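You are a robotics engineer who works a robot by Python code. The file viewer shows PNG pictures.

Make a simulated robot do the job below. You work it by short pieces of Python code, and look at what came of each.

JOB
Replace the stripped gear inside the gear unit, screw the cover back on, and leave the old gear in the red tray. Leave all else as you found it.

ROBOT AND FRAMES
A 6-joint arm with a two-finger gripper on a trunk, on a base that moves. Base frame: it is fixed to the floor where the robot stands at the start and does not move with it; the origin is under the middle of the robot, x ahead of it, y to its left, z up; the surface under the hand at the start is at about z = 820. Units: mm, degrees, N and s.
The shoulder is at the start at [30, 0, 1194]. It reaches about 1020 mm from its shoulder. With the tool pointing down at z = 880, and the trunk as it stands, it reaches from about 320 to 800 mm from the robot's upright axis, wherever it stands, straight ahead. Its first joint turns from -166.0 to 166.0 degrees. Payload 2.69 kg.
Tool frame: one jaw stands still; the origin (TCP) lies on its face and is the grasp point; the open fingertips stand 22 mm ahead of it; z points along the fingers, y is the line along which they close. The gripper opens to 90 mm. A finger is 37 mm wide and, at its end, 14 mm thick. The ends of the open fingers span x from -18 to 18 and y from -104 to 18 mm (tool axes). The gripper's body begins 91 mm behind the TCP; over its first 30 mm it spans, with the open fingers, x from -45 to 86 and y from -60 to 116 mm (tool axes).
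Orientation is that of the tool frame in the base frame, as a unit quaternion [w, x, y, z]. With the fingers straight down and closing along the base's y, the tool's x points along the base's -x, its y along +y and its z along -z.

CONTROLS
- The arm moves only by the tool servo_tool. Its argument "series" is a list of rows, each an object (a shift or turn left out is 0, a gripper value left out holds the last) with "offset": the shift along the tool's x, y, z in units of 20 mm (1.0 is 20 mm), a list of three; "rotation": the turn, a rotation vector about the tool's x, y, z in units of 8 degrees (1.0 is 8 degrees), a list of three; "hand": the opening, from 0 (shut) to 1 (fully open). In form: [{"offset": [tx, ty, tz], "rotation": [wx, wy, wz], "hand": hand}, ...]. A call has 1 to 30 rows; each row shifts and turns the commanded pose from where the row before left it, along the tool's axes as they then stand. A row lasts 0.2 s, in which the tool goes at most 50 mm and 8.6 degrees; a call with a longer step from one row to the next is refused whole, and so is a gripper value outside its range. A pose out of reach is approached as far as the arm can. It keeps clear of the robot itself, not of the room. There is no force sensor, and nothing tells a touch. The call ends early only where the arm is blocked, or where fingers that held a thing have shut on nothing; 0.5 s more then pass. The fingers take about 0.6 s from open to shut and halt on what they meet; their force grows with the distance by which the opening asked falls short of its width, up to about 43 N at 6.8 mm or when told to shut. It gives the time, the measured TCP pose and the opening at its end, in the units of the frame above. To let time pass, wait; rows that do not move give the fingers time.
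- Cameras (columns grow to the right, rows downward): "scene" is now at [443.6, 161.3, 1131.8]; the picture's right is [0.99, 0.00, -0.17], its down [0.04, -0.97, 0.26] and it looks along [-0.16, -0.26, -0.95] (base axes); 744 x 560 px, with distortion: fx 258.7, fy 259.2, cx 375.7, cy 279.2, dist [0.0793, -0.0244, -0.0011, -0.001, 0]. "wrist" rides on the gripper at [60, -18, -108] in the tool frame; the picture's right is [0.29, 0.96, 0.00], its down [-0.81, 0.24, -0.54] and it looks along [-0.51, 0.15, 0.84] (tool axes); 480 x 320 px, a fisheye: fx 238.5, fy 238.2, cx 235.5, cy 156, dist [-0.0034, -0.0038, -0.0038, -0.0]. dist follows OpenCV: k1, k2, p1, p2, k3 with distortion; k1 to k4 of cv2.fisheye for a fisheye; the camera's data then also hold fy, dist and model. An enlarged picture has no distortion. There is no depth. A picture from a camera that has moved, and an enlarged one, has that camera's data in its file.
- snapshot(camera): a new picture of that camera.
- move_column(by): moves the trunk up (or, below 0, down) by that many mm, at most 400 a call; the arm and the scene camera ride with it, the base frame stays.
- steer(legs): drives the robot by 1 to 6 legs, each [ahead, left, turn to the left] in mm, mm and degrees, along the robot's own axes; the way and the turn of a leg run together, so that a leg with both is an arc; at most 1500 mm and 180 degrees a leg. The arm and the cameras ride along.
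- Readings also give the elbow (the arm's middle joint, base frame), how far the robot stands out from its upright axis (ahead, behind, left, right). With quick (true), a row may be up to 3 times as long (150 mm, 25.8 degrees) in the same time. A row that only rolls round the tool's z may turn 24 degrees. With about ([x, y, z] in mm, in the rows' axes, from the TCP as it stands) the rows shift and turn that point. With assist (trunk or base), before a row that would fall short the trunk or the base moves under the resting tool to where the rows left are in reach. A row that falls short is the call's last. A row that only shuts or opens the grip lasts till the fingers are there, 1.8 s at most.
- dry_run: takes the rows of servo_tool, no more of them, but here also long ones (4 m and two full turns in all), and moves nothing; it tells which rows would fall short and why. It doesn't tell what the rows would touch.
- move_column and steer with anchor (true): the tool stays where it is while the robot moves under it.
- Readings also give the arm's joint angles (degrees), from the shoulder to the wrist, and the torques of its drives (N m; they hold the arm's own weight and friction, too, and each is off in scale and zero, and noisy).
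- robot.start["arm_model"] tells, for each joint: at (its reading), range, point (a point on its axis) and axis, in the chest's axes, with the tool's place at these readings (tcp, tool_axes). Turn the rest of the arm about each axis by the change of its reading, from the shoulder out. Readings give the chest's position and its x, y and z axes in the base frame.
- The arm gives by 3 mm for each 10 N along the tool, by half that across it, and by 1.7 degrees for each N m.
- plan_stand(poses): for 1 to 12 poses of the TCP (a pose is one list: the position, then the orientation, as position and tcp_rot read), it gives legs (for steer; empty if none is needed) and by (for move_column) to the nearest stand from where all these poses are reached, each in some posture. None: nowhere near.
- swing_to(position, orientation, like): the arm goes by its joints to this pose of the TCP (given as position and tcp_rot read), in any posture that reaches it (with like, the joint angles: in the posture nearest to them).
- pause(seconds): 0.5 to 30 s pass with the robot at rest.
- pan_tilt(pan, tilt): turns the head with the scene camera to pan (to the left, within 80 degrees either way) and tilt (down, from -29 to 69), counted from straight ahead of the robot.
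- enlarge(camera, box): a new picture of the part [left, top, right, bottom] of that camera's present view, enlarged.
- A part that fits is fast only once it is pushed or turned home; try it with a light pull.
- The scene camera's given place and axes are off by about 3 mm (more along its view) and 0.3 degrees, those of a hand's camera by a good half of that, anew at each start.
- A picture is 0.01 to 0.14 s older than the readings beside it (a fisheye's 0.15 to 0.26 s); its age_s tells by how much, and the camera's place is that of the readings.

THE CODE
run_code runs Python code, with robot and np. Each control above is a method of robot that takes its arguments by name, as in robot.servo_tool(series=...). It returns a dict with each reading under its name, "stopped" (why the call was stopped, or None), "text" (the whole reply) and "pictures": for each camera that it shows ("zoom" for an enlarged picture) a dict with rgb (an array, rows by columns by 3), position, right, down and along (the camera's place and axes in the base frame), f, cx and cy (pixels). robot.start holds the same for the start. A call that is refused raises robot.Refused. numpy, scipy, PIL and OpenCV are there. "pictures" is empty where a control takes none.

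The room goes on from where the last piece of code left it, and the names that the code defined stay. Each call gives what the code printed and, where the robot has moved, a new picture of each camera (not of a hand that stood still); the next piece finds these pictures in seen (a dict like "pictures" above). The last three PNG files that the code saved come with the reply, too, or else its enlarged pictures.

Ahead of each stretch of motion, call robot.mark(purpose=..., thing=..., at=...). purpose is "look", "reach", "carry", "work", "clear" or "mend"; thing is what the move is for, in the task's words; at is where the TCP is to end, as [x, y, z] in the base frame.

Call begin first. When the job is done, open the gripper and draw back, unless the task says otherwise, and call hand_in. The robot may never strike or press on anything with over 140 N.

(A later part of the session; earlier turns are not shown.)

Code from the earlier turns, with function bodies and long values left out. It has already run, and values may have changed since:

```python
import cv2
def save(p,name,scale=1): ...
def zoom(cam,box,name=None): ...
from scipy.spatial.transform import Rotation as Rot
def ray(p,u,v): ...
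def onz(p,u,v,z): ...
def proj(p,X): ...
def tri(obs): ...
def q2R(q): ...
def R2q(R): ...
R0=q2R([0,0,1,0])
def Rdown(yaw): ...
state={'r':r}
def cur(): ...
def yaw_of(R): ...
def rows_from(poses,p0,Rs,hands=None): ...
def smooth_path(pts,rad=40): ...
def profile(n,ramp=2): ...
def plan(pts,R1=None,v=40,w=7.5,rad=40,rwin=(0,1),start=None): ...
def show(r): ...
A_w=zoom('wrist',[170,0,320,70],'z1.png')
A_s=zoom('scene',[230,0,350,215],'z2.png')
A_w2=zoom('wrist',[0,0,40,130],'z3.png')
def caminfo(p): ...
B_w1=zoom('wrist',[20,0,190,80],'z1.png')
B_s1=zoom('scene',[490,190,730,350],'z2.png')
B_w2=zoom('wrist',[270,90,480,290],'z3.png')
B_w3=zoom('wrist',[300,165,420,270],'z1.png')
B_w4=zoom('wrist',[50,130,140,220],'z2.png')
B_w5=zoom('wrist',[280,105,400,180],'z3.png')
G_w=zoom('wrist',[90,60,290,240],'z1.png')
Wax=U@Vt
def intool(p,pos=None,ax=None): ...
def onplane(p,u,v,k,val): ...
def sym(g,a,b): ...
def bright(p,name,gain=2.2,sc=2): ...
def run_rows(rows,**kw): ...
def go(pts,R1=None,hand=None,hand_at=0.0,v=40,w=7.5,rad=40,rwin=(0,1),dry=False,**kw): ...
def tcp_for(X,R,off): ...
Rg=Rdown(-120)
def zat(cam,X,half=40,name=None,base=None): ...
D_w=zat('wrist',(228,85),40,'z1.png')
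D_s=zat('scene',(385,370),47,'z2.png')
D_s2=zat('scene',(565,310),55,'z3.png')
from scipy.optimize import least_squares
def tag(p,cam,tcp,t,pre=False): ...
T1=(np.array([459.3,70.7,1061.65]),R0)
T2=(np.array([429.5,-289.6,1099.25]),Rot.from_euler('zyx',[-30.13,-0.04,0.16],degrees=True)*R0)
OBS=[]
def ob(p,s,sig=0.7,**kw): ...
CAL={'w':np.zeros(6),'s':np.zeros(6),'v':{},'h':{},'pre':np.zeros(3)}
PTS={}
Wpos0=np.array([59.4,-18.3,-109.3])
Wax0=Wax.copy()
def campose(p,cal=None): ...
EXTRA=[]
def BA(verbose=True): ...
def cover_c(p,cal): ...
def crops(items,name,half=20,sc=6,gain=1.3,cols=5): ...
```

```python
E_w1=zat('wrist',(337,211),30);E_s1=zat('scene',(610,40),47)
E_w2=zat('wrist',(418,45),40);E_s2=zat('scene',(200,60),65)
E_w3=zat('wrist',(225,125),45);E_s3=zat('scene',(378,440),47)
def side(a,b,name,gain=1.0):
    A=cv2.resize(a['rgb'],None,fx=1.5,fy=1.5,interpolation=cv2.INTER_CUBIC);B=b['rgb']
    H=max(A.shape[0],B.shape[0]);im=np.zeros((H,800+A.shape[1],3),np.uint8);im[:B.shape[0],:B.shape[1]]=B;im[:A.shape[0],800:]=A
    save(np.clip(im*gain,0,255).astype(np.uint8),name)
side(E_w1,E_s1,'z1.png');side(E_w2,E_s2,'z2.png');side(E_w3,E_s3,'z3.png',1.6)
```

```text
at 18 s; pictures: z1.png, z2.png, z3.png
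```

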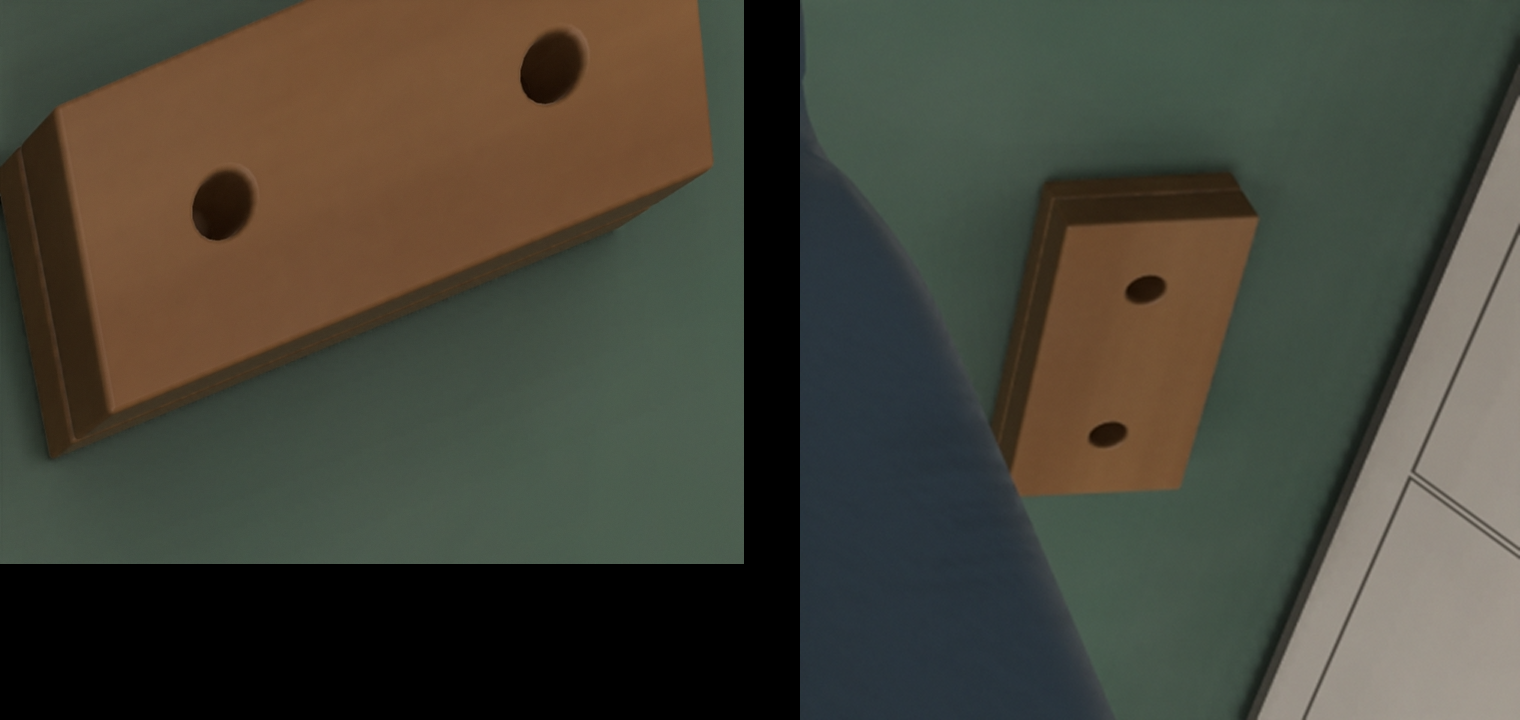

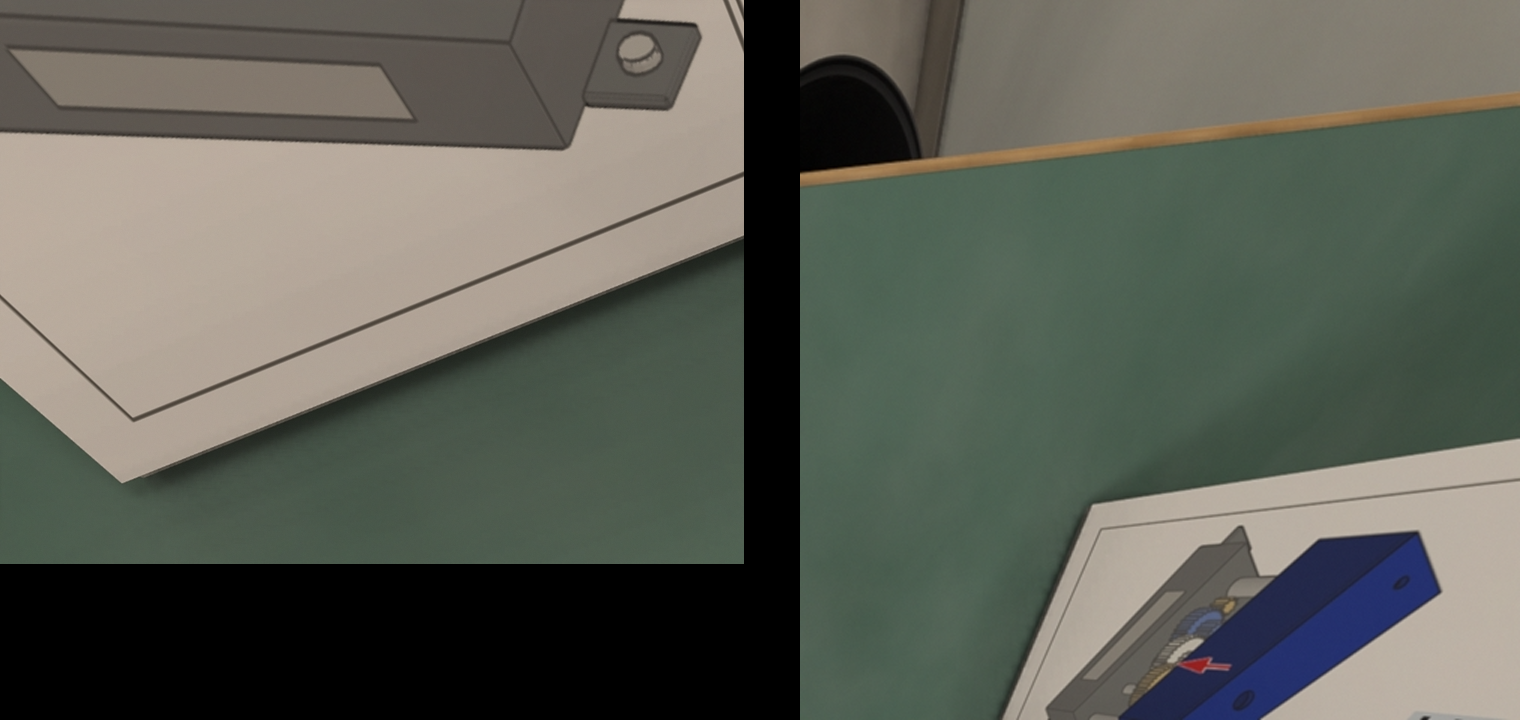

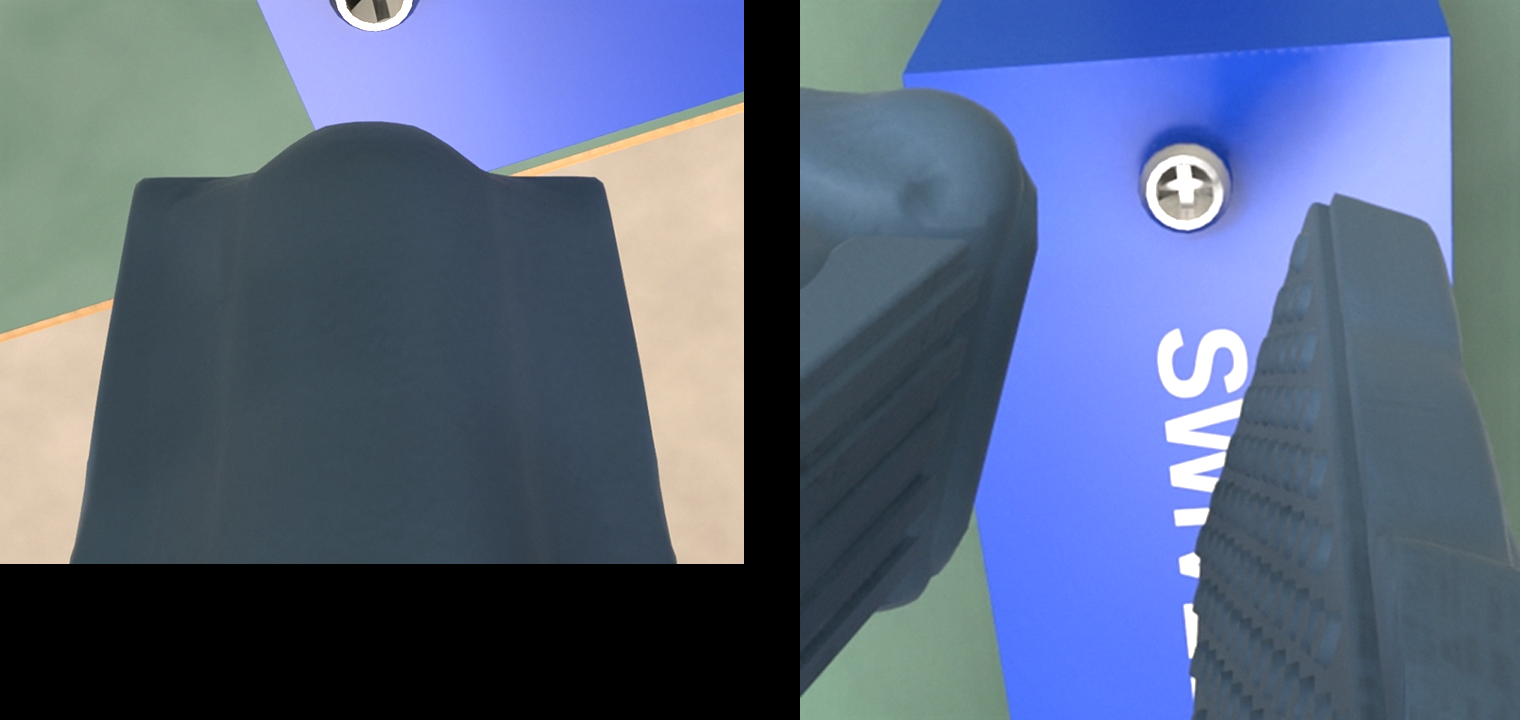

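```python
def obR(p,sig=0.7,**kw):
    ob(p,1.5,sig,**{k:(u-800,v) for k,(u,v) in kw.items()})
fix={(id(A_s),'sL'):(367.3,59.5),(id(A_s),'shaft'):(375.1,417.3),(id(A_s),'cLF'):(474.5,17.5),(id(A_w),'cLF'):(357,341),(id(A_w),'shaft'):(170.2,142.3),(id(A_w),'sR'):(82,91.2),(id(A_w),'cRF'):(29.2,155.8),(id(A_w),'sL'):(370.4,263.8)}
OBS[:]=[(p,n)+fix.get((id(p),n),(u,v))+(sg,) for p,n,u,v,sg in OBS]
ob(E_s1,1,1.5,h1=(225,201),h2=(555,64),b1=(57,106),b2=(110,413))
obR(E_w1,1,h1=(1146,290),h2=(1108,435),b1=(1258,216),b2=(1067,226))
ob(B_w5,1,1,h2=(230,43.5),h1=(294,39))
ob(E_s2,1,sh1=(134,419),sh0=(122,483),sh2=(416,120),sh3=(380,65),sh4=(58,107),sh5=(8,47))
obR(E_w2,sh1=(1101,529),sh0=(1091,504),sh2=(1167,592),sh3=(1186,591),sh4=(1083,679),sh5=(1102,679))
def BA(verbose=True,it=6,only=None):
    cnt={}
    for o in OBS: cnt[o[1]]=cnt.get(o[1],0)+1
    names=sorted(n for n in cnt if cnt[n]>1);use=[o for o in OBS if cnt[o[1]]>1]
    ts=sorted({o[0]['t'] for o in use});hs=sorted({o[0]['t'] for o in use if o[0]['cam']=='scene'})
    for n in names:
        if n not in PTS: PTS[n]=tri([(campose(o[0]),o[2],o[3]) for o in use if o[1]==n])[0]
    groups={}
    for o in use: groups.setdefault(id(o[0]),[]).append(o)
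    def unpack(x):
        cal={'w':x[:6],'s':x[6:12],'pre':x[12:15]};i=15
        cal['v']={t:x[i+6*k:i+6*k+6] for k,t in enumerate(ts)};i+=6*len(ts)
        cal['h']={t:x[i+6*k:i+6*k+6] for k,t in enumerate(hs)};i+=6*len(hs)
        return cal,{n:x[i+3*k:i+3*k+3] for k,n in enumerate(names)}
    def res(x):
        cal,pts=unpack(x);out=[]
        for g in groups.values():
            q=campose(g[0][0],cal);uv=np.atleast_2d(proj(q,[pts[o[1]] for o in g]))
            out.append(((uv-[[o[2],o[3]] for o in g])/np.array([[o[4]] for o in g])).ravel())
        out+= [cal['w']/[1.3,1.3,2.2,.17,.17,.17],cal['s']/[2.5,2.5,4,.3,.3,.3],cal['pre']/[.7,.7,.1]]
        out+=[cal['v'][t]/[.3,.3,.3,.1,.1,.1] for t in ts]+[cal['h'][t]/[.5,.5,.5,.12,.12,.12] for t in hs]
        for f in EXTRA: out.append(np.atleast_1d(f(pts,cal)))
        return np.concatenate(out)
    x=np.concatenate([CAL['w'],CAL['s'],CAL['pre']]+[CAL['v'].get(t,np.zeros(6)) for t in ts]+[CAL['h'].get(t,np.zeros(6)) for t in hs]+[PTS[n] for n in names])
    for k in range(it):
        f=res(x);J=np.array([(res(x+e*1e-4)-f)/1e-4 for e in np.eye(len(x))]).T
        wt=np.ones(len(f)) if k==0 else (1+(f/2.5)**2)**-.25
        dx=np.linalg.lstsq(J*wt[:,None],-f*wt,rcond=None)[0];x=x+dx
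        if k>0 and np.abs(dx).max()<0.02: break
    f=res(x);cal,pts=unpack(x);CAL.update(cal);PTS.update(pts)
    cs,ps=unpack(np.sqrt(np.diag(np.linalg.pinv(J.T@J))))
    if verbose:
        print('chi2',f@f,'n',len(f)-len(x));print('w',cal['w'],cs['w']);print('s',cal['s'],cs['s'],'pre',cal['pre'])
        for n in names:
            if only is None or n in only: print(n,pts[n],ps[n])
        for t in ts[-5:]: print('view',t,cal['v'][t])
        i=0
        for g in groups.values():
            for o in g:
                if np.abs(f[i:i+2]).max()>2.5: print('big',o[1],o[0]['t'],o[0]['cam'],f[i:i+2])
                i+=2
BA()
def totool(q,X): return q['R'].inv().apply(np.array(X)-q['P'])
qs,qw=campose(E_s3),campose(E_w3)
X,e=tri([(qs,138,179),(qw,(1427-800)/1.5,221/1.5)]);print('finger corner',totool(qw,X),e)
def wtool(p):
    return intool(p,Wpos0+CAL['w'][:3],Rot.from_rotvec(CAL['w'][3:],degrees=True).apply(Wax0))
def stool(p):
    q=campose(p);return intool(p,totool(q,q['position']),q['R'].inv().apply([q['right'],q['down'],q['along']]))
st=stool(E_s3)
for y in(6,8,10): print(onplane(st,138,179,1,y),onplane(st,601,179,1,y),onplane(st,372,122,1,y+6))
print(sym(wtool(G_w),(397,290),(346,408)),sym(wtool(G_w),(380,149),(347,240)))
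```

```text
chi2 23718.621197813474 n 40
w [ 0.55  1.43  4.64  0.01 -0.44  0.22] [0.67 0.67 1.44 0.12 0.1  0.11]
s [-0.17 -0.21  3.82 -0.06  0.05  0.26] [0.76 0.88 1.4  0.15 0.14 0.13] pre [-0.12  0.05 -0.02]
b1 [526.59 -74.56 825.91] [0.71 1.11 2.01]
b2 [499.19 -69.26 826.55] [0.66 1.02 1.97]
cLF [425.74 127.73 880.31] [0.57 0.52 1.82]
cLN [374.13 136.52 880.32] [0.68 0.56 1.82]
cRF [401.25 -15.1  880.33] [0.65 0.78 1.82]
cRN [349.67  -6.3  880.28] [0.79 0.78 1.83]
h1 [510.6  -85.38 826.78] [0.68 0.88 1.77]
h2 [ 505.15 -116.62  827.11] [0.72 0.93 1.76]
sL [398.01 120.16 884.4 ] [0.61 0.54 1.8 ]
sR [377.51   1.23 884.4 ] [0.69 0.74 1.8 ]
sh0 [614.93 169.72 817.69] [1.18 0.74 2.28]
sh1 [616.35 159.75 823.71] [1.2  0.72 2.28]
sh2 [697.53 118.16 723.79] [2.03 0.81 3.27]
sh3 [702.82 117.38 731.44] [2.05 0.81 3.21]
sh4 [584.59 115.33 899.49] [1.07 0.63 2.01]
sh5 [587.35 115.03 902.11] [1.09 0.63 2.  ]
shaft [383.14  34.96 891.44] [0.67 0.66 1.8 ]
view 1.3 [-0.2   0.04 -0.23 -0.02  0.05 -0.09]
view 4.9 [ 0.17 -0.03  0.05 -0.   -0.1  -0.07]
view 17.6 [ 0.02 -0.01  0.18 -0.05  0.11  0.03]
big cLF 17.6 wrist [-3.03  1.96]
big sh2 17.6 wrist [-86.26   0.08]
big sh3 17.6 wrist [-86.84  -0.  ]
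big sh4 17.6 wrist [67.11  0.33]
big sh5 17.6 wrist [64.53  0.43]
finger corner [16.13  9.78 26.73] [0.25070990210876115, 0.25070990210885197]
[16.6   6.   30.74] [-16.8    6.    30.58] [-0.3 12.  29.3]
[16.22  8.   28.53] [-16.41   8.    28.37] [-0.29 14.   26.95]
[15.84 10.   26.32] [-16.02  10.    26.16] [-0.28 16.   24.61]
(array([ 15.44,   2.19, -40.1 ]), np.float64(0.13301194485961537)) (array([15.68,  0.81, 25.25]), np.float64(0.4351303040716554))
at 18 s; pictures: none, as the robot has not moved
```

```python
sw={'sh2':'sh4','sh3':'sh5','sh4':'sh2','sh5':'sh3'}
OBS[:]=[(p,sw[n] if (p is E_w2 and n in sw) else n,u,v,sg) for p,n,u,v,sg in OBS]
for n in sw: PTS.pop(n)
BA()
qs,qw=campose(E_s3),campose(E_w3)
X,e=tri([(qs,138,179),(qw,(1427-800)/1.5,221/1.5)]);print('finger corner',totool(qw,X),e)
print(sym(wtool(G_w),(397,290),(346,408)),sym(wtool(G_w),(380,149),(347,240)))
print('screw in tool',totool(qw,PTS['sL']))
```

```text
chi2 53.72042947676047 n 40
w [-1.34  1.53  5.03 -0.18 -0.13  0.2 ] [0.68 0.66 1.44 0.12 0.1  0.11]
s [-0.79 -0.22  2.11 -0.29  0.1   0.18] [0.76 0.87 1.41 0.15 0.14 0.13] pre [ 0.1   0.07 -0.01]
b1 [526.42 -73.46 827.1 ] [0.71 1.1  2.  ]
b2 [499.09 -68.29 827.63] [0.66 1.02 1.96]
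cLF [426.09 128.01 884.32] [0.56 0.52 1.83]
cLN [375.34 136.53 884.32] [0.68 0.56 1.83]
cRF [402.3  -12.99 884.31] [0.65 0.78 1.83]
cRN [351.53  -4.45 884.33] [0.79 0.78 1.84]
h1 [510.56 -84.6  827.56] [0.68 0.89 1.78]
h2 [ 505.14 -115.89  827.77] [0.72 0.94 1.77]
sL [398.71 120.55 888.34] [0.61 0.54 1.81]
sR [378.88   2.99 888.34] [0.68 0.74 1.81]
sh0 [611.58 168.92 824.28] [1.17 0.73 2.3 ]
sh1 [612.96 159.11 830.17] [1.19 0.71 2.3 ]
sh2 [609.19 100.45 846.12] [1.27 0.65 2.39]
sh3 [612.9  100.1  849.86] [1.3  0.66 2.38]
sh4 [622.2  132.78 857.63] [1.3  0.67 2.24]
sh5 [625.59 132.19 861.68] [1.32 0.67 2.22]
shaft [384.35  36.23 895.32] [0.67 0.66 1.81]
view 1.3 [-0.09  0.07 -0.19  0.02  0.   -0.03]
view 4.9 [ 0.11 -0.06  0.01 -0.03 -0.06 -0.05]
view 17.6 [-0.02 -0.01  0.18  0.01 -0.   -0.  ]
big sh3 17.6 wrist [-4.65  0.1 ]
finger corner [16.38  9.67 23.67] [0.019383145563116884, 0.01938314556316572]
(array([ 14.97,   2.02, -41.1 ]), np.float64(0.14714993507048213)) (array([15.33,  0.99, 23.31]), np.float64(0.4320406833108685))
screw in tool [-0.21 -5.36 62.62]
at 18 s; pictures: none, as the robot has not moved
```

```python
OBS[:]=[o for o in OBS if o[1]!='sh3']
T=tcp_for(PTS['sL'],Rg,[0,-5.2,32]);T=T-(cur()[0]-state['cmd'][0]);print(T)
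robot.mark(purpose='reach',thing='left cover screw',at=T.tolist())
r=go(T,Rg,hand=14,v=15)
F_w=zat('wrist',(228,112),40);F_s=zat('scene',(385,400),70)
side(F_w,F_s,'z1.png',1.4)
F_s2=zat('scene',(PTS['sR']+PTS['shaft'])/2+[5,-5,0],65,'z2.png')
```

```text
[402.7  118.35 919.54]
t 18.8 pos [404.5, 118.1, 918.6] ypr [-120.     -0.16   -0.04] gap 13.6 stop None
  q [-45.3, 44.6, 0.0, 103.0, -0.2, 32.1, 165.2] tau [1.14, -26.69, -0.5, -6.04, -0.03, -0.3, 0.24]
  cmd [402.7  118.35 919.54] [-120.    0.   -0.] meas-cmd [ 1.8  -0.25 -0.94] [-0.04 -0.16  0.  ]
at 19 s; pictures: scene, wrist, z1.png, z2.png
```

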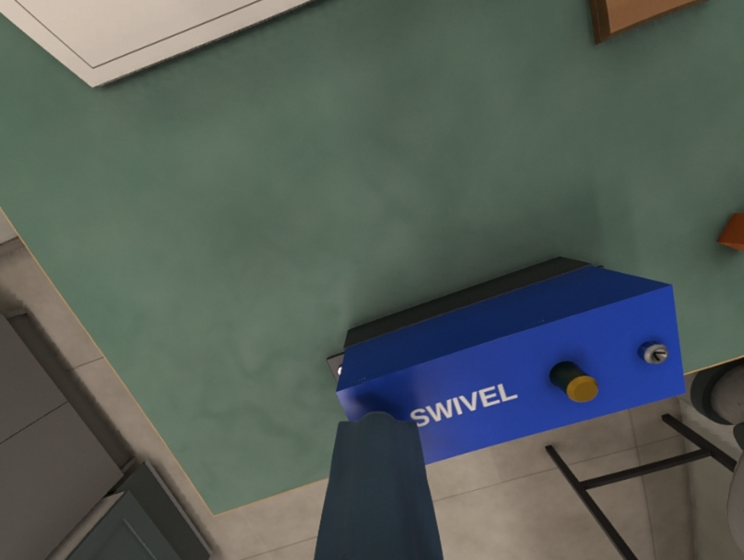

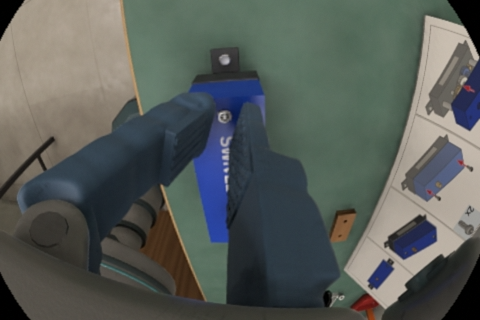

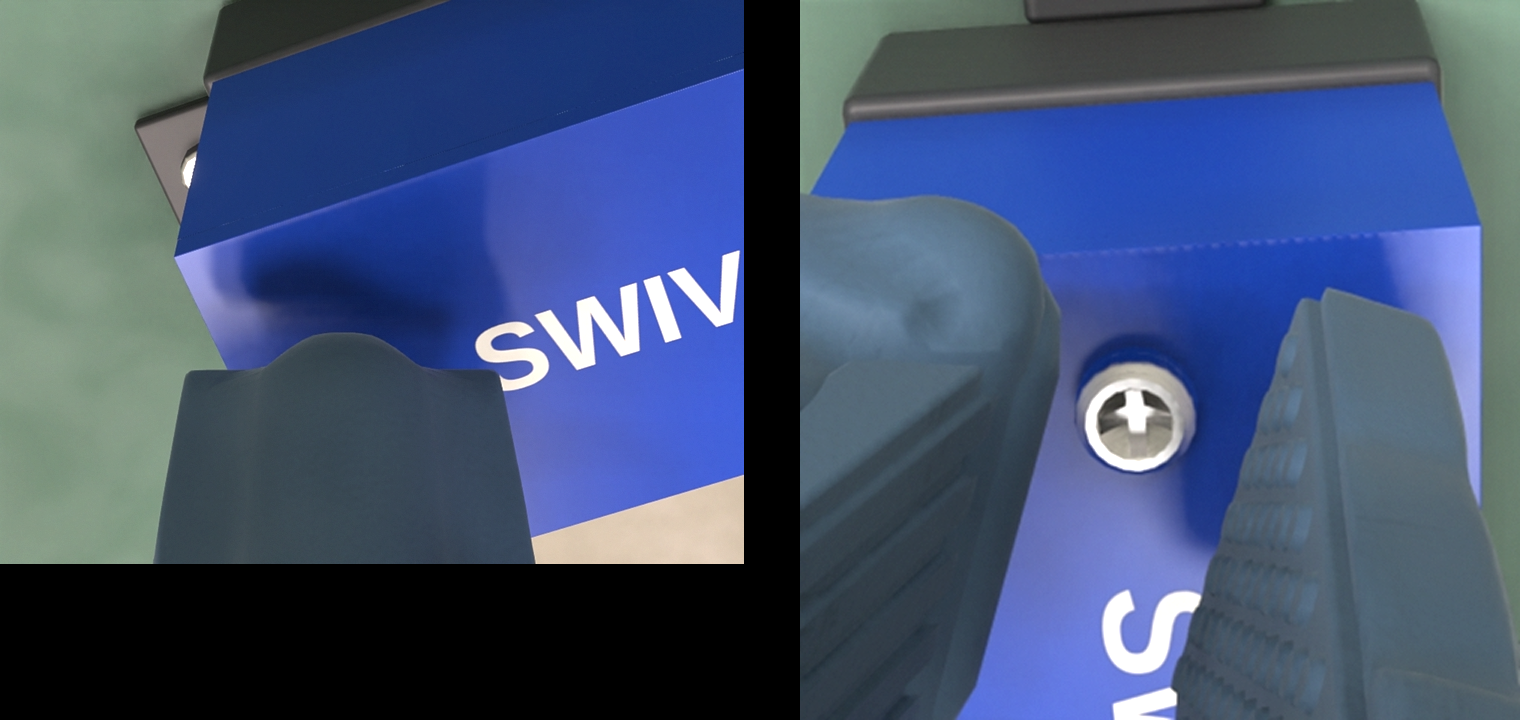

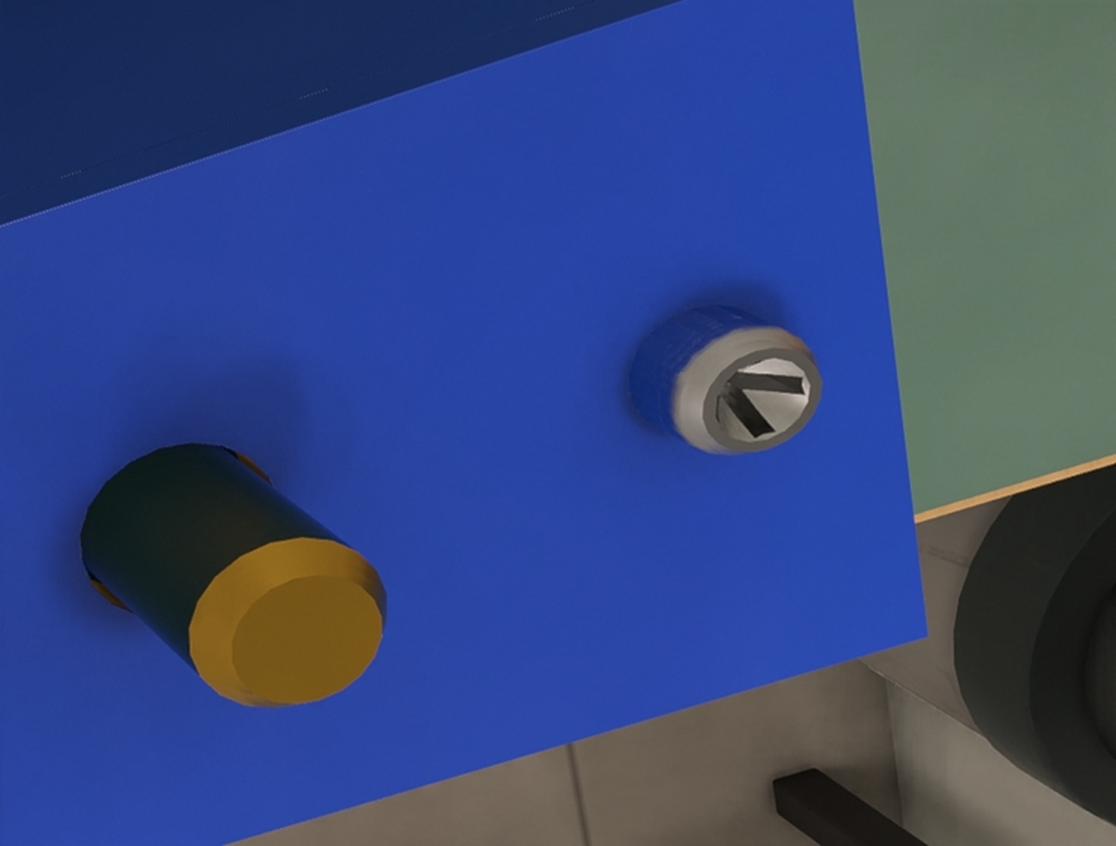

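```python
obR(F_w,sL=(1135.5,424.5),cLF=(1481,225))
ob(F_s,1,cLF=(174,257),V2=(740,251),I1=(644,277),I2=(666,344))
ob(D_s,1.5,I1=(1012,335),I2=(1052,449))
ob(F_s2,1.5,sR=(763,399),shaft=(307,639),cRN=(928,637))
BA(only=['sL','sR','cLF','shaft','I1','I2'])
qw=campose(F_w)
print('screw in tool',totool(qw,PTS['sL']),'cover',totool(qw,PTS['cLF']))
X,e=tri([(campose(E_s3),138,179),(campose(E_w3),(1427-800)/1.5,221/1.5)]);print('finger corner',totool(campose(E_w3),X),e)
caminfo(F_w);caminfo(F_s)
```

```text
chi2 58.60733960775981 n 53
w [-1.03  1.26  5.16 -0.14 -0.19  0.21] [0.65 0.65 1.38 0.12 0.1  0.1 ]
s [-0.5  -0.85  3.11 -0.23  0.04  0.24] [0.69 0.77 1.37 0.14 0.12 0.12] pre [-0.02  0.14 -0.  ]
I1 [395.22  83.72 880.02] [0.79 0.55 1.86]
I2 [388.67  85.04 883.22] [0.81 0.55 1.83]
cLF [425.96 128.19 881.93] [0.54 0.51 1.68]
sL [398.45 120.71 885.94] [0.59 0.52 1.66]
sR [378.38   2.33 885.94] [0.65 0.69 1.66]
shaft [383.89  35.81 893.  ] [0.63 0.63 1.65]
view 1.3 [-0.11  0.11 -0.18  0.03  0.02 -0.03]
view 4.9 [ 0.11 -0.08  0.   -0.04 -0.06 -0.05]
view 17.6 [ 0.11  0.39 -0.25  0.03  0.   -0.01]
view 18.8 [-0.1  -0.43  0.48 -0.03  0.01  0.01]
screw in tool [-0.34 -6.77 33.12] cover [19.88 13.31 37.2 ]
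finger corner [16.03  9.62 25.27] [0.024253614842197527, 0.024253614842302488]
pos [ 418.5  178.9 1028.5] tool [  59.74  -17.97 -109.91] along [-0.51  0.15  0.84] right [ 0.29  0.96 -0.  ]
pos [484.4  72.3 988.8] tool [  0.33  92.29 -69.95] along [ 0.   -0.24  0.97] right [-1.  0.  0.]
at 19 s; pictures: none, as the robot has not moved
```

```python
OBS[:]=[o for o in OBS if o[1] not in('I1','I2','V2')]
import inspect
def prior_fix(p,cal):
    qs,qw=campose(E_s3,cal),campose(E_w3,cal)
    X,e=tri([(qs,138,179),(qw,(1427-800)/1.5,221/1.5)])
    return [(totool(qw,X)[2]-22)/1.0]
EXTRA.append(prior_fix)
def BA(verbose=True,it=6,only=None):
    cnt={}
    for o in OBS: cnt[o[1]]=cnt.get(o[1],0)+1
    names=sorted(n for n in cnt if cnt[n]>1);use=[o for o in OBS if cnt[o[1]]>1]
    ts=sorted({o[0]['t'] for o in use});hs=sorted({o[0]['t'] for o in use if o[0]['cam']=='scene'})
    for n in names:
        if n not in PTS: PTS[n]=tri([(campose(o[0]),o[2],o[3]) for o in use if o[1]==n])[0]
    groups={}
    for o in use: groups.setdefault(id(o[0]),[]).append(o)
    def unpack(x):
        cal={'w':x[:6],'s':x[6:12],'pre':x[12:15]};i=15
        cal['v']={t:x[i+6*k:i+6*k+6] for k,t in enumerate(ts)};i+=6*len(ts)
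        cal['h']={t:x[i+6*k:i+6*k+6] for k,t in enumerate(hs)};i+=6*len(hs)
        return cal,{n:x[i+3*k:i+3*k+3] for k,n in enumerate(names)}
    def res(x):
        cal,pts=unpack(x);out=[]
        for g in groups.values():
            q=campose(g[0][0],cal);uv=np.atleast_2d(proj(q,[pts[o[1]] for o in g]))
            out.append(((uv-[[o[2],o[3]] for o in g])/np.array([[o[4]] for o in g])).ravel())
        out+= [(Wax0@cal['w'][:3])/[1.5,1.5,4],cal['w'][3:]/.17,cal['s']/[2.5,2.5,6,.3,.3,.3],cal['pre']/[.7,.7,.1]]
        out+=[cal['v'][t]/[.4,.4,.4,.1,.1,.1] for t in ts]+[cal['h'][t]/[.5,.5,.5,.12,.12,.12] for t in hs]
        for f in EXTRA: out.append(np.atleast_1d(f(pts,cal)))
        return np.concatenate(out)
    x=np.concatenate([CAL['w'],CAL['s'],CAL['pre']]+[CAL['v'].get(t,np.zeros(6)) for t in ts]+[CAL['h'].get(t,np.zeros(6)) for t in hs]+[PTS[n] for n in names])
    for k in range(it):
        f=res(x);J=np.array([(res(x+e*1e-4)-f)/1e-4 for e in np.eye(len(x))]).T
        wt=np.ones(len(f)) if k==0 else (1+(f/2.5)**2)**-.25
        dx=np.linalg.lstsq(J*wt[:,None],-f*wt,rcond=None)[0];x=x+dx
        if k>0 and np.abs(dx).max()<0.02: break
    f=res(x);cal,pts=unpack(x);CAL.update(cal);PTS.update(pts)
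    cs,ps=unpack(np.sqrt(np.diag(np.linalg.pinv(J.T@J))))
    if verbose:
        print('chi2',f@f,'n',len(f)-len(x));print('w',cal['w'],cs['w']);print('s',cal['s'],cs['s'],'pre',cal['pre'])
        for n in names:
            if only is None or n in only: print(n,pts[n],ps[n])
        for t in ts[-3:]: print('view',t,cal['v'][t])
        i=0
        for g in groups.values():
            for o in g:
                if np.abs(f[i:i+2]).max()>2.5: print('big',o[1],o[0]['t'],o[0]['cam'],f[i:i+2])
                i+=2
BA(only=['sL','sR','cLF','shaft','h1','h2'])
qw=campose(F_w)
print('screw in tool',totool(qw,PTS['sL']),'cover',totool(qw,PTS['cLF']))
X,e=tri([(campose(E_s3),138,179),(campose(E_w3),(1427-800)/1.5,221/1.5)]);print('finger corner',totool(campose(E_w3),X),e)
print(sym(wtool(G_w),(397,290),(346,408)),sym(wtool(G_w),(380,149),(347,240)))
g=wtool(F_w)
for uv in [(810,195),(935,196),(990,213),(1025,245),(1043,280),(1060,312),(1327,289),(1304,299)]:
    print(uv,[onplane(g,(uv[0]-800)/1.5,uv[1]/1.5,0,x) for x in (18,16,14,12)])
g=wtool(E_w3)
for uv in [(880,610),(920,598),(935,575),(960,548),(972,515)]:
    print(uv,[onplane(g,(uv[0]-800)/1.5,uv[1]/1.5,0,-x) for x in (18,16,14,12)])
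print(sym(g,((1037-800)/1.5,187/1.5),((960-800)/1.5,548/1.5)),sym(g,((1037-800)/1.5,247/1.5),((972-800)/1.5,515/1.5)))
```

```text
chi2 50.08152947260511 n 52
w [-1.77  1.65  3.77 -0.13 -0.13  0.17] [0.72 0.69 0.92 0.12 0.1  0.11]
s [-0.48 -0.2   1.68 -0.25  0.08  0.18] [0.71 0.7  0.9  0.14 0.12 0.12] pre [-0.09 -0.04  0.01]
cLF [425.99 127.87 884.51] [0.57 0.55 0.97]
h1 [510.66 -84.72 828.06] [0.67 0.9  1.24]
h2 [ 505.25 -116.03  828.23] [0.71 0.96 1.23]
sL [398.66 120.42 888.49] [0.61 0.57 0.96]
sR [378.82   2.67 888.49] [0.67 0.7  0.96]
shaft [384.28  35.98 895.53] [0.66 0.64 0.96]
view 4.9 [ 0.16 -0.11  0.01 -0.03 -0.05 -0.04]
view 17.6 [ 0.11  0.41 -0.22  0.01 -0.   -0.  ]
view 18.8 [-0.08 -0.39  0.82 -0.02 -0.01  0.01]
screw in tool [-0.54 -6.44 30.91] cover [19.57 13.5  34.96]
finger corner [15.79  9.83 22.97] [0.010414005385504101, 0.010414005385531628]
(array([ 14.87,   1.99, -42.79]), np.float64(0.13932558468722844)) (array([15.22,  0.92, 21.17]), np.float64(0.4216363771140956))
(810, 195) [array([ 18.  , -29.29,   6.74]), array([ 16.  , -29.92,  12.41]), array([ 14.  , -30.56,  18.07]), array([ 12.  , -31.2 ,  23.74])]
(935, 196) [array([ 18.  , -22.86,  12.54]), array([ 16.  , -23.17,  18.5 ]), array([ 14.  , -23.48,  24.46]), array([ 12.  , -23.8 ,  30.42])]
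(990, 213) [array([ 18.  , -19.51,  12.34]), array([ 16.  , -19.66,  18.29]), array([ 14.  , -19.8 ,  24.24]), array([ 12.  , -19.95,  30.19])]
(1025, 245) [array([ 18.  , -17.06,   8.62]), array([ 16.  , -17.08,  14.38]), array([ 14.  , -17.1 ,  20.14]), array([ 12.  , -17.12,  25.9 ])]
(1043, 280) [array([ 18.  , -15.61,   3.83]), array([ 16.  , -15.56,   9.35]), array([ 14.  , -15.51,  14.87]), array([ 12.  , -15.45,  20.39])]
(1060, 312) [array([ 18.  , -14.34,  -0.25]), array([ 16.  , -14.22,   5.06]), array([ 14.  , -14.11,  10.38]), array([ 12.  , -13.99,  15.69])]
(1327, 289) [array([18.  ,  1.64, 16.25]), array([16.  ,  2.56, 22.39]), array([14.  ,  3.49, 28.54]), array([12.  ,  4.41, 34.69])]
(1304, 299) [array([18.  ,  0.03, 13.17]), array([16.  ,  0.87, 19.16]), array([14.  ,  1.71, 25.15]), array([12.  ,  2.55, 31.14])]
(880, 610) [array([-18.  , -21.91,   6.11]), array([-16.  , -21.78,   3.15]), array([-14.  , -21.64,   0.2 ]), array([-12.  , -21.5 ,  -2.75])]
(920, 598) [array([-18.  , -19.39,   8.91]), array([-16.  , -19.31,   5.88]), array([-14.  , -19.24,   2.85]), array([-12.  , -19.17,  -0.17])]
(935, 575) [array([-18.  , -18.78,  12.48]), array([-16.  , -18.72,   9.36]), array([-14.  , -18.66,   6.24]), array([-12.  , -18.61,   3.12])]
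(960, 548) [array([-18.  , -17.47,  17.16]), array([-16.  , -17.45,  13.92]), array([-14.  , -17.43,  10.67]), array([-12.  , -17.4 ,   7.43])]
(972, 515) [array([-18.  , -17.21,  22.55]), array([-16.  , -17.19,  19.16]), array([-14.  , -17.18,  15.78]), array([-12.  , -17.16,  12.39])]
(array([ 14.4 , -17.82,  11.32]), np.float64(0.39160018208999936)) (array([ 10.74, -17.21,  10.26]), np.float64(0.05278182417396693))
at 19 s; pictures: none, as the robot has not moved
```

```python
def rel(d,R1=None,tool=False,**kw):
    p,R=state['cmd'];d=np.array(d,float)
    return go(p+(R.apply(d) if tool else d),R1,**kw)
robot.mark(purpose='reach',thing='left cover screw',at=[402.7,118.5,907.5])
r=rel([-0.4,-1.8,11.3],tool=True,v=6)
H_w=zat('wrist',(225,118),35);H_s=zat('scene',(385,410),60)
side(H_w,H_s,'z1.png',1.4)
```

```text
t 19.6 pos [401.9, 117.9, 908.0] ypr [-120.     -0.16   -0.04] gap 13.6 stop None
  q [-45.5, 45.7, 0.0, 103.0, -0.2, 31.0, 165.5] tau [-0.57, -25.77, -0.16, -5.18, 0.07, -0.09, 0.14]
  cmd [400.95 118.9  908.24] [-120.    0.   -0.] meas-cmd [ 0.95 -1.   -0.24] [-0.04 -0.16  0.  ]
at 20 s; pictures: scene, wrist, z1.png
```

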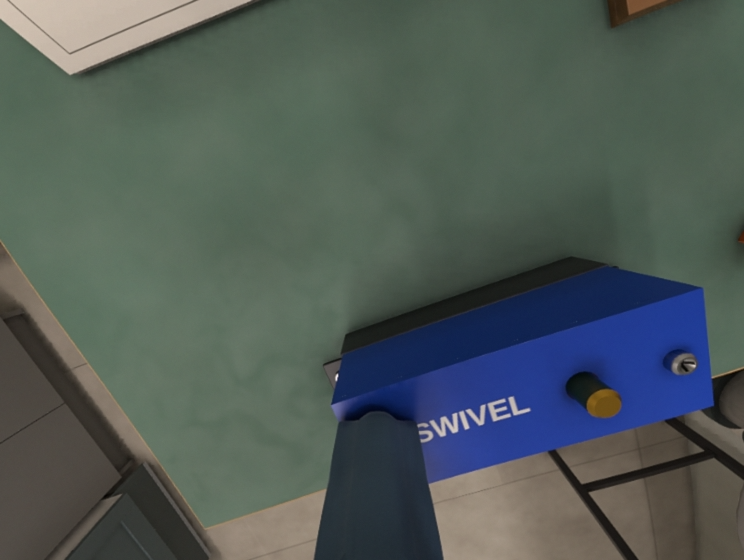

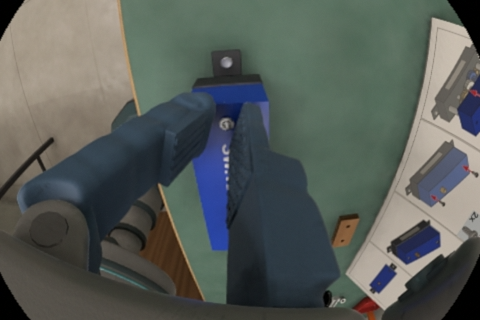

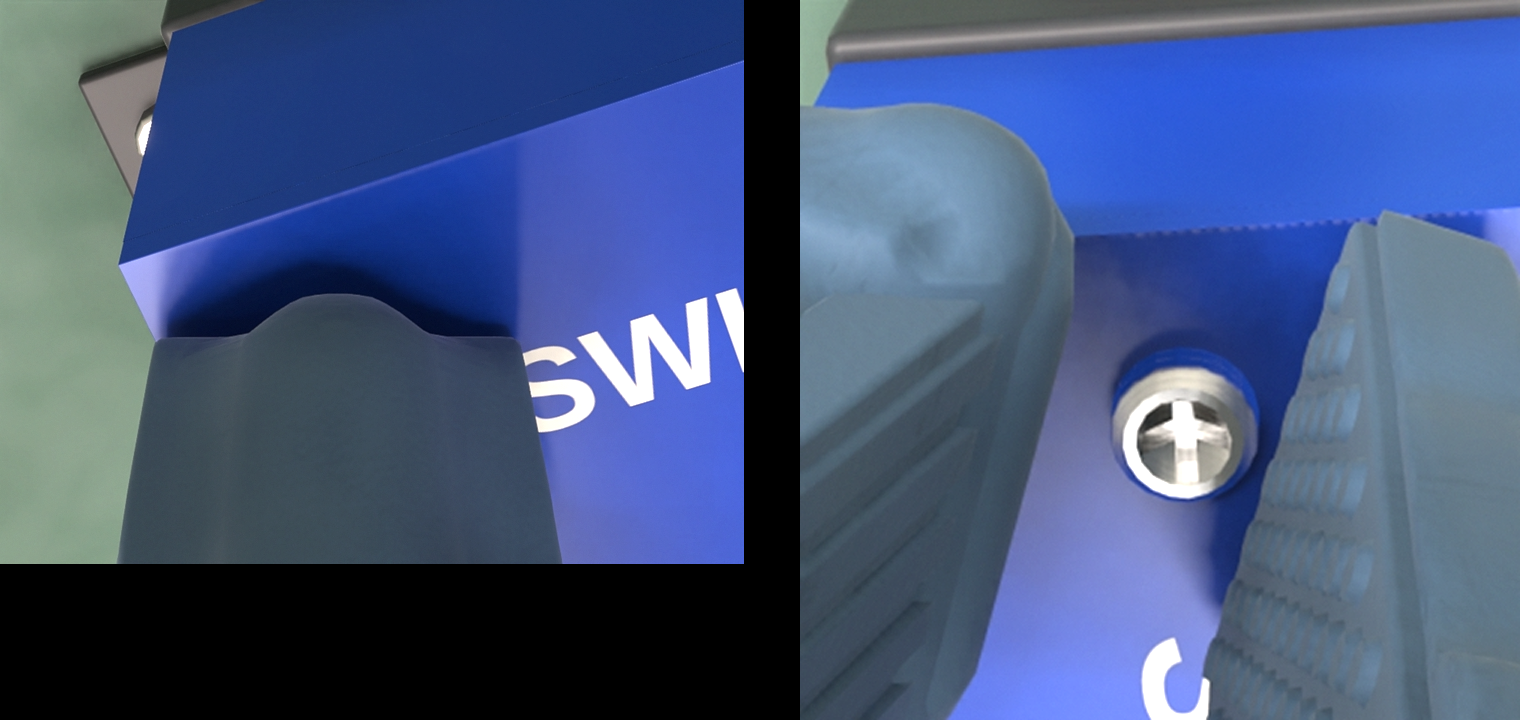

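```python
obR(H_w,sL=(1185,441.5))
ob(H_s,1,cLF=(119,264.5))
H_s2=zat('scene',(650,385),60,'z2.png')
def locate(t,verbose=True):
    use=[o for o in OBS if o[0]['t']==t and o[1] in PTS]
    def res(x):
        cal=dict(CAL);cal['v']={t:x[:6]};cal['h']={t:x[6:]}
        return np.concatenate([(proj(campose(o[0],cal),PTS[o[1]])-[o[2],o[3]])/o[4] for o in use]+[x[:6]/[.6,.6,.6,.1,.1,.1],x[6:]/[.5,.5,.5,.12,.12,.12]])
    x=np.zeros(12)
    for k in range(3):
        f=res(x);J=np.array([(res(x+e*1e-4)-f)/1e-4 for e in np.eye(12)]).T;x=x+np.linalg.lstsq(J,-f,rcond=None)[0]
    CAL['v'][t]=x[:6];CAL['h'][t]=x[6:];f=res(x)
    if verbose: print('locate',x[:6],'chi2',round(f@f,1),len(f)-12)
    return campose(use[0][0])
for p in (D_s,F_s,H_s):
    P,R=p['tcp'];print(R.inv().apply(p['position']-P),stool(p)['position'],np.round(stool(p)['along'],4).tolist())
q=locate(H_w['t']);print('screw',totool(q,PTS['sL']),'cover',totool(q,PTS['cLF']))
```

```text
[  0.05  92.79 -69.25] [  0.29  93.09 -68.08] [0.002, -0.2453, 0.9695]
[  0.33  92.29 -69.95] [  1.23  92.22 -67.87] [0.0011, -0.2454, 0.9694]
[  1.31  92.77 -70.55] [  1.79  92.56 -68.87] [0.0009, -0.2463, 0.9692]
locate [ 0.53 -0.09  0.11 -0.   -0.01  0.  ] chi2 1.0 4
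screw [ 0.36 -4.63 19.61] cover [20.47 15.3  23.67]
at 20 s; pictures: z2.png
```

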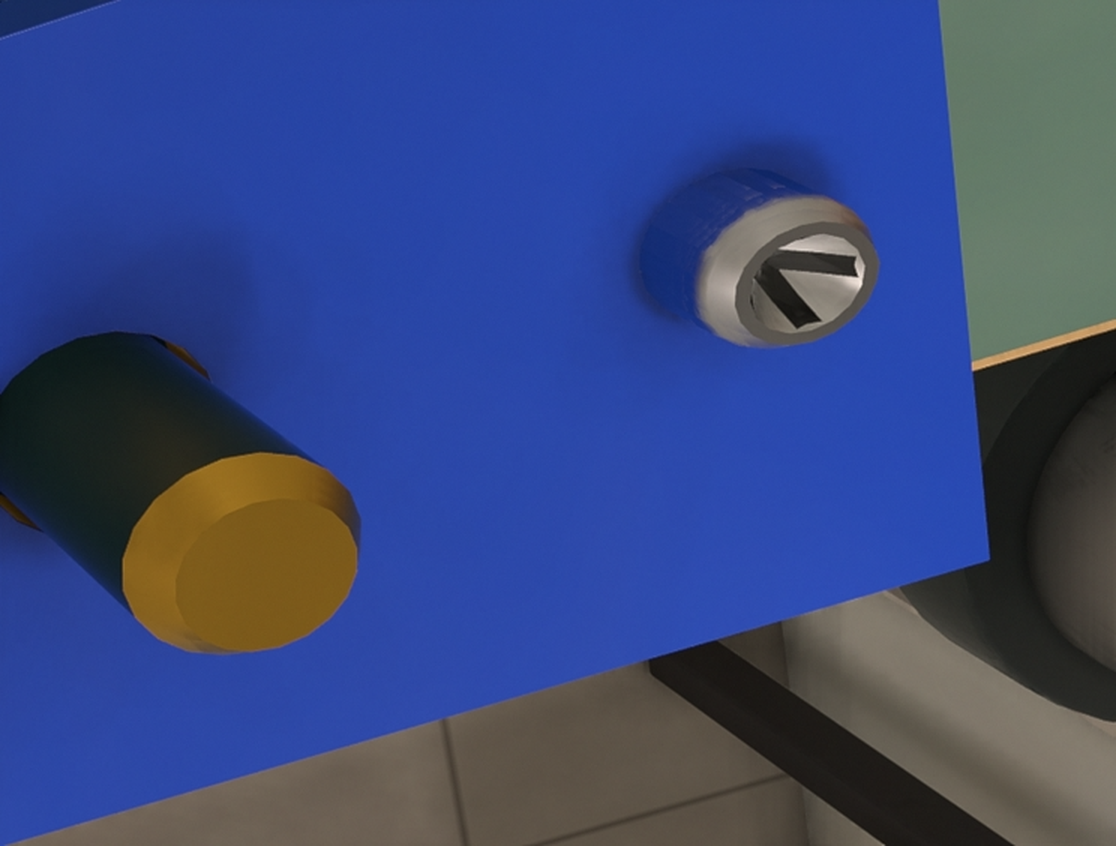

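```python
ob(H_s2,1.5,sR=(806.5,281.5),shaft=(266,574),cRN=(989,559))
robot.mark(purpose='work',thing='left cover screw',at=[402,118,907])
r=run_rows([{'offset':[0,0,0.8/20]},{'hand':0.0}])
I_w=zat('wrist',(225,118),35);I_s=zat('scene',(385,410),60)
side(I_w,I_s,'z1.png',1.4)
```

```text
t 20.2 pos [401.6, 118.0, 907.9] ypr [-120.     -0.26    0.02] gap 0.0 stop None
  q [-45.6, 45.7, 0.0, 103.1, -0.4, 30.9, 165.7] tau [-0.24, -24.5, -0.03, -4.82, 0.14, 0.07, 0.41]
  cmd [400.95 118.9  907.44] [-120.    0.   -0.] meas-cmd [ 0.65 -0.9   0.46] [ 0.02 -0.26  0.  ]
at 20 s; pictures: scene, wrist, z1.png
```

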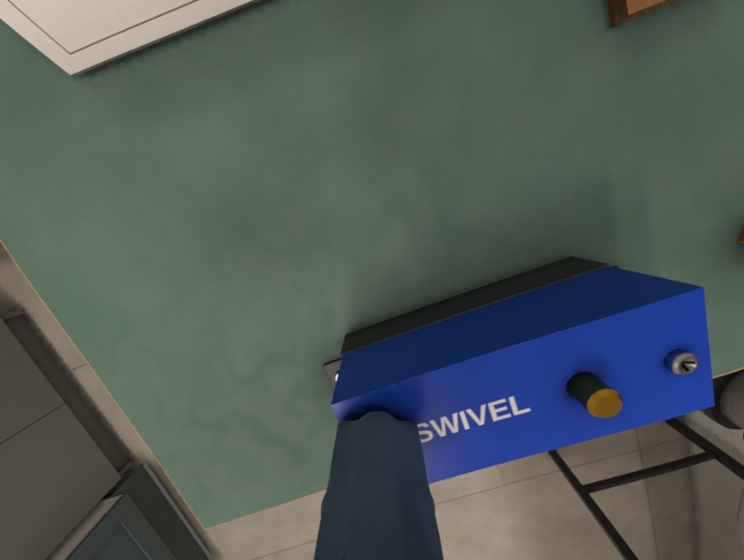

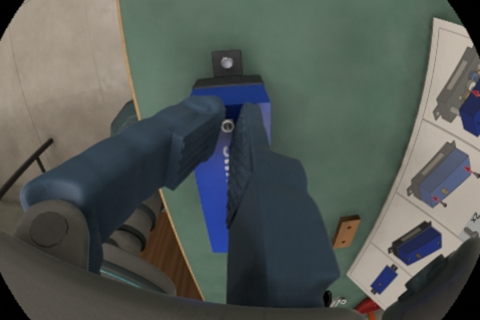

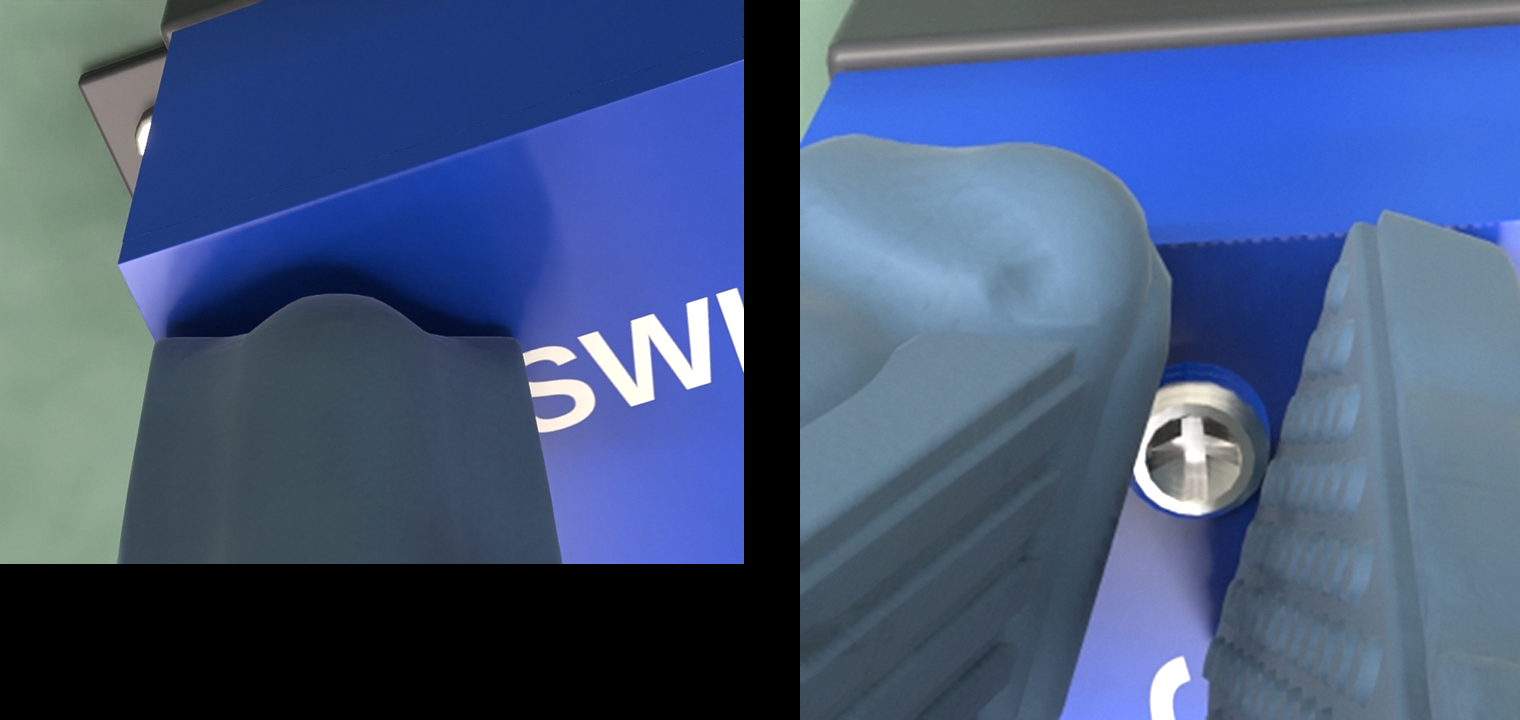

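```python
r=robot.pause(seconds=0.5);state['r']=r;show(r)
I_w=zat('wrist',(225,118),35);I_s=zat('scene',(385,410),60)
side(I_w,I_s,'z1.png',1.4)
```

```text
t 20.7 pos [401.6, 118.0, 907.8] ypr [-120.     -0.26    0.02] gap 0.0 stop None
  q [-45.6, 45.7, 0.0, 103.1, -0.5, 30.9, 165.8] tau [-0.55, -25.0, -0.11, -5.11, 0.14, 0.17, 0.22]
at 21 s; pictures: scene, wrist, z1.png
```

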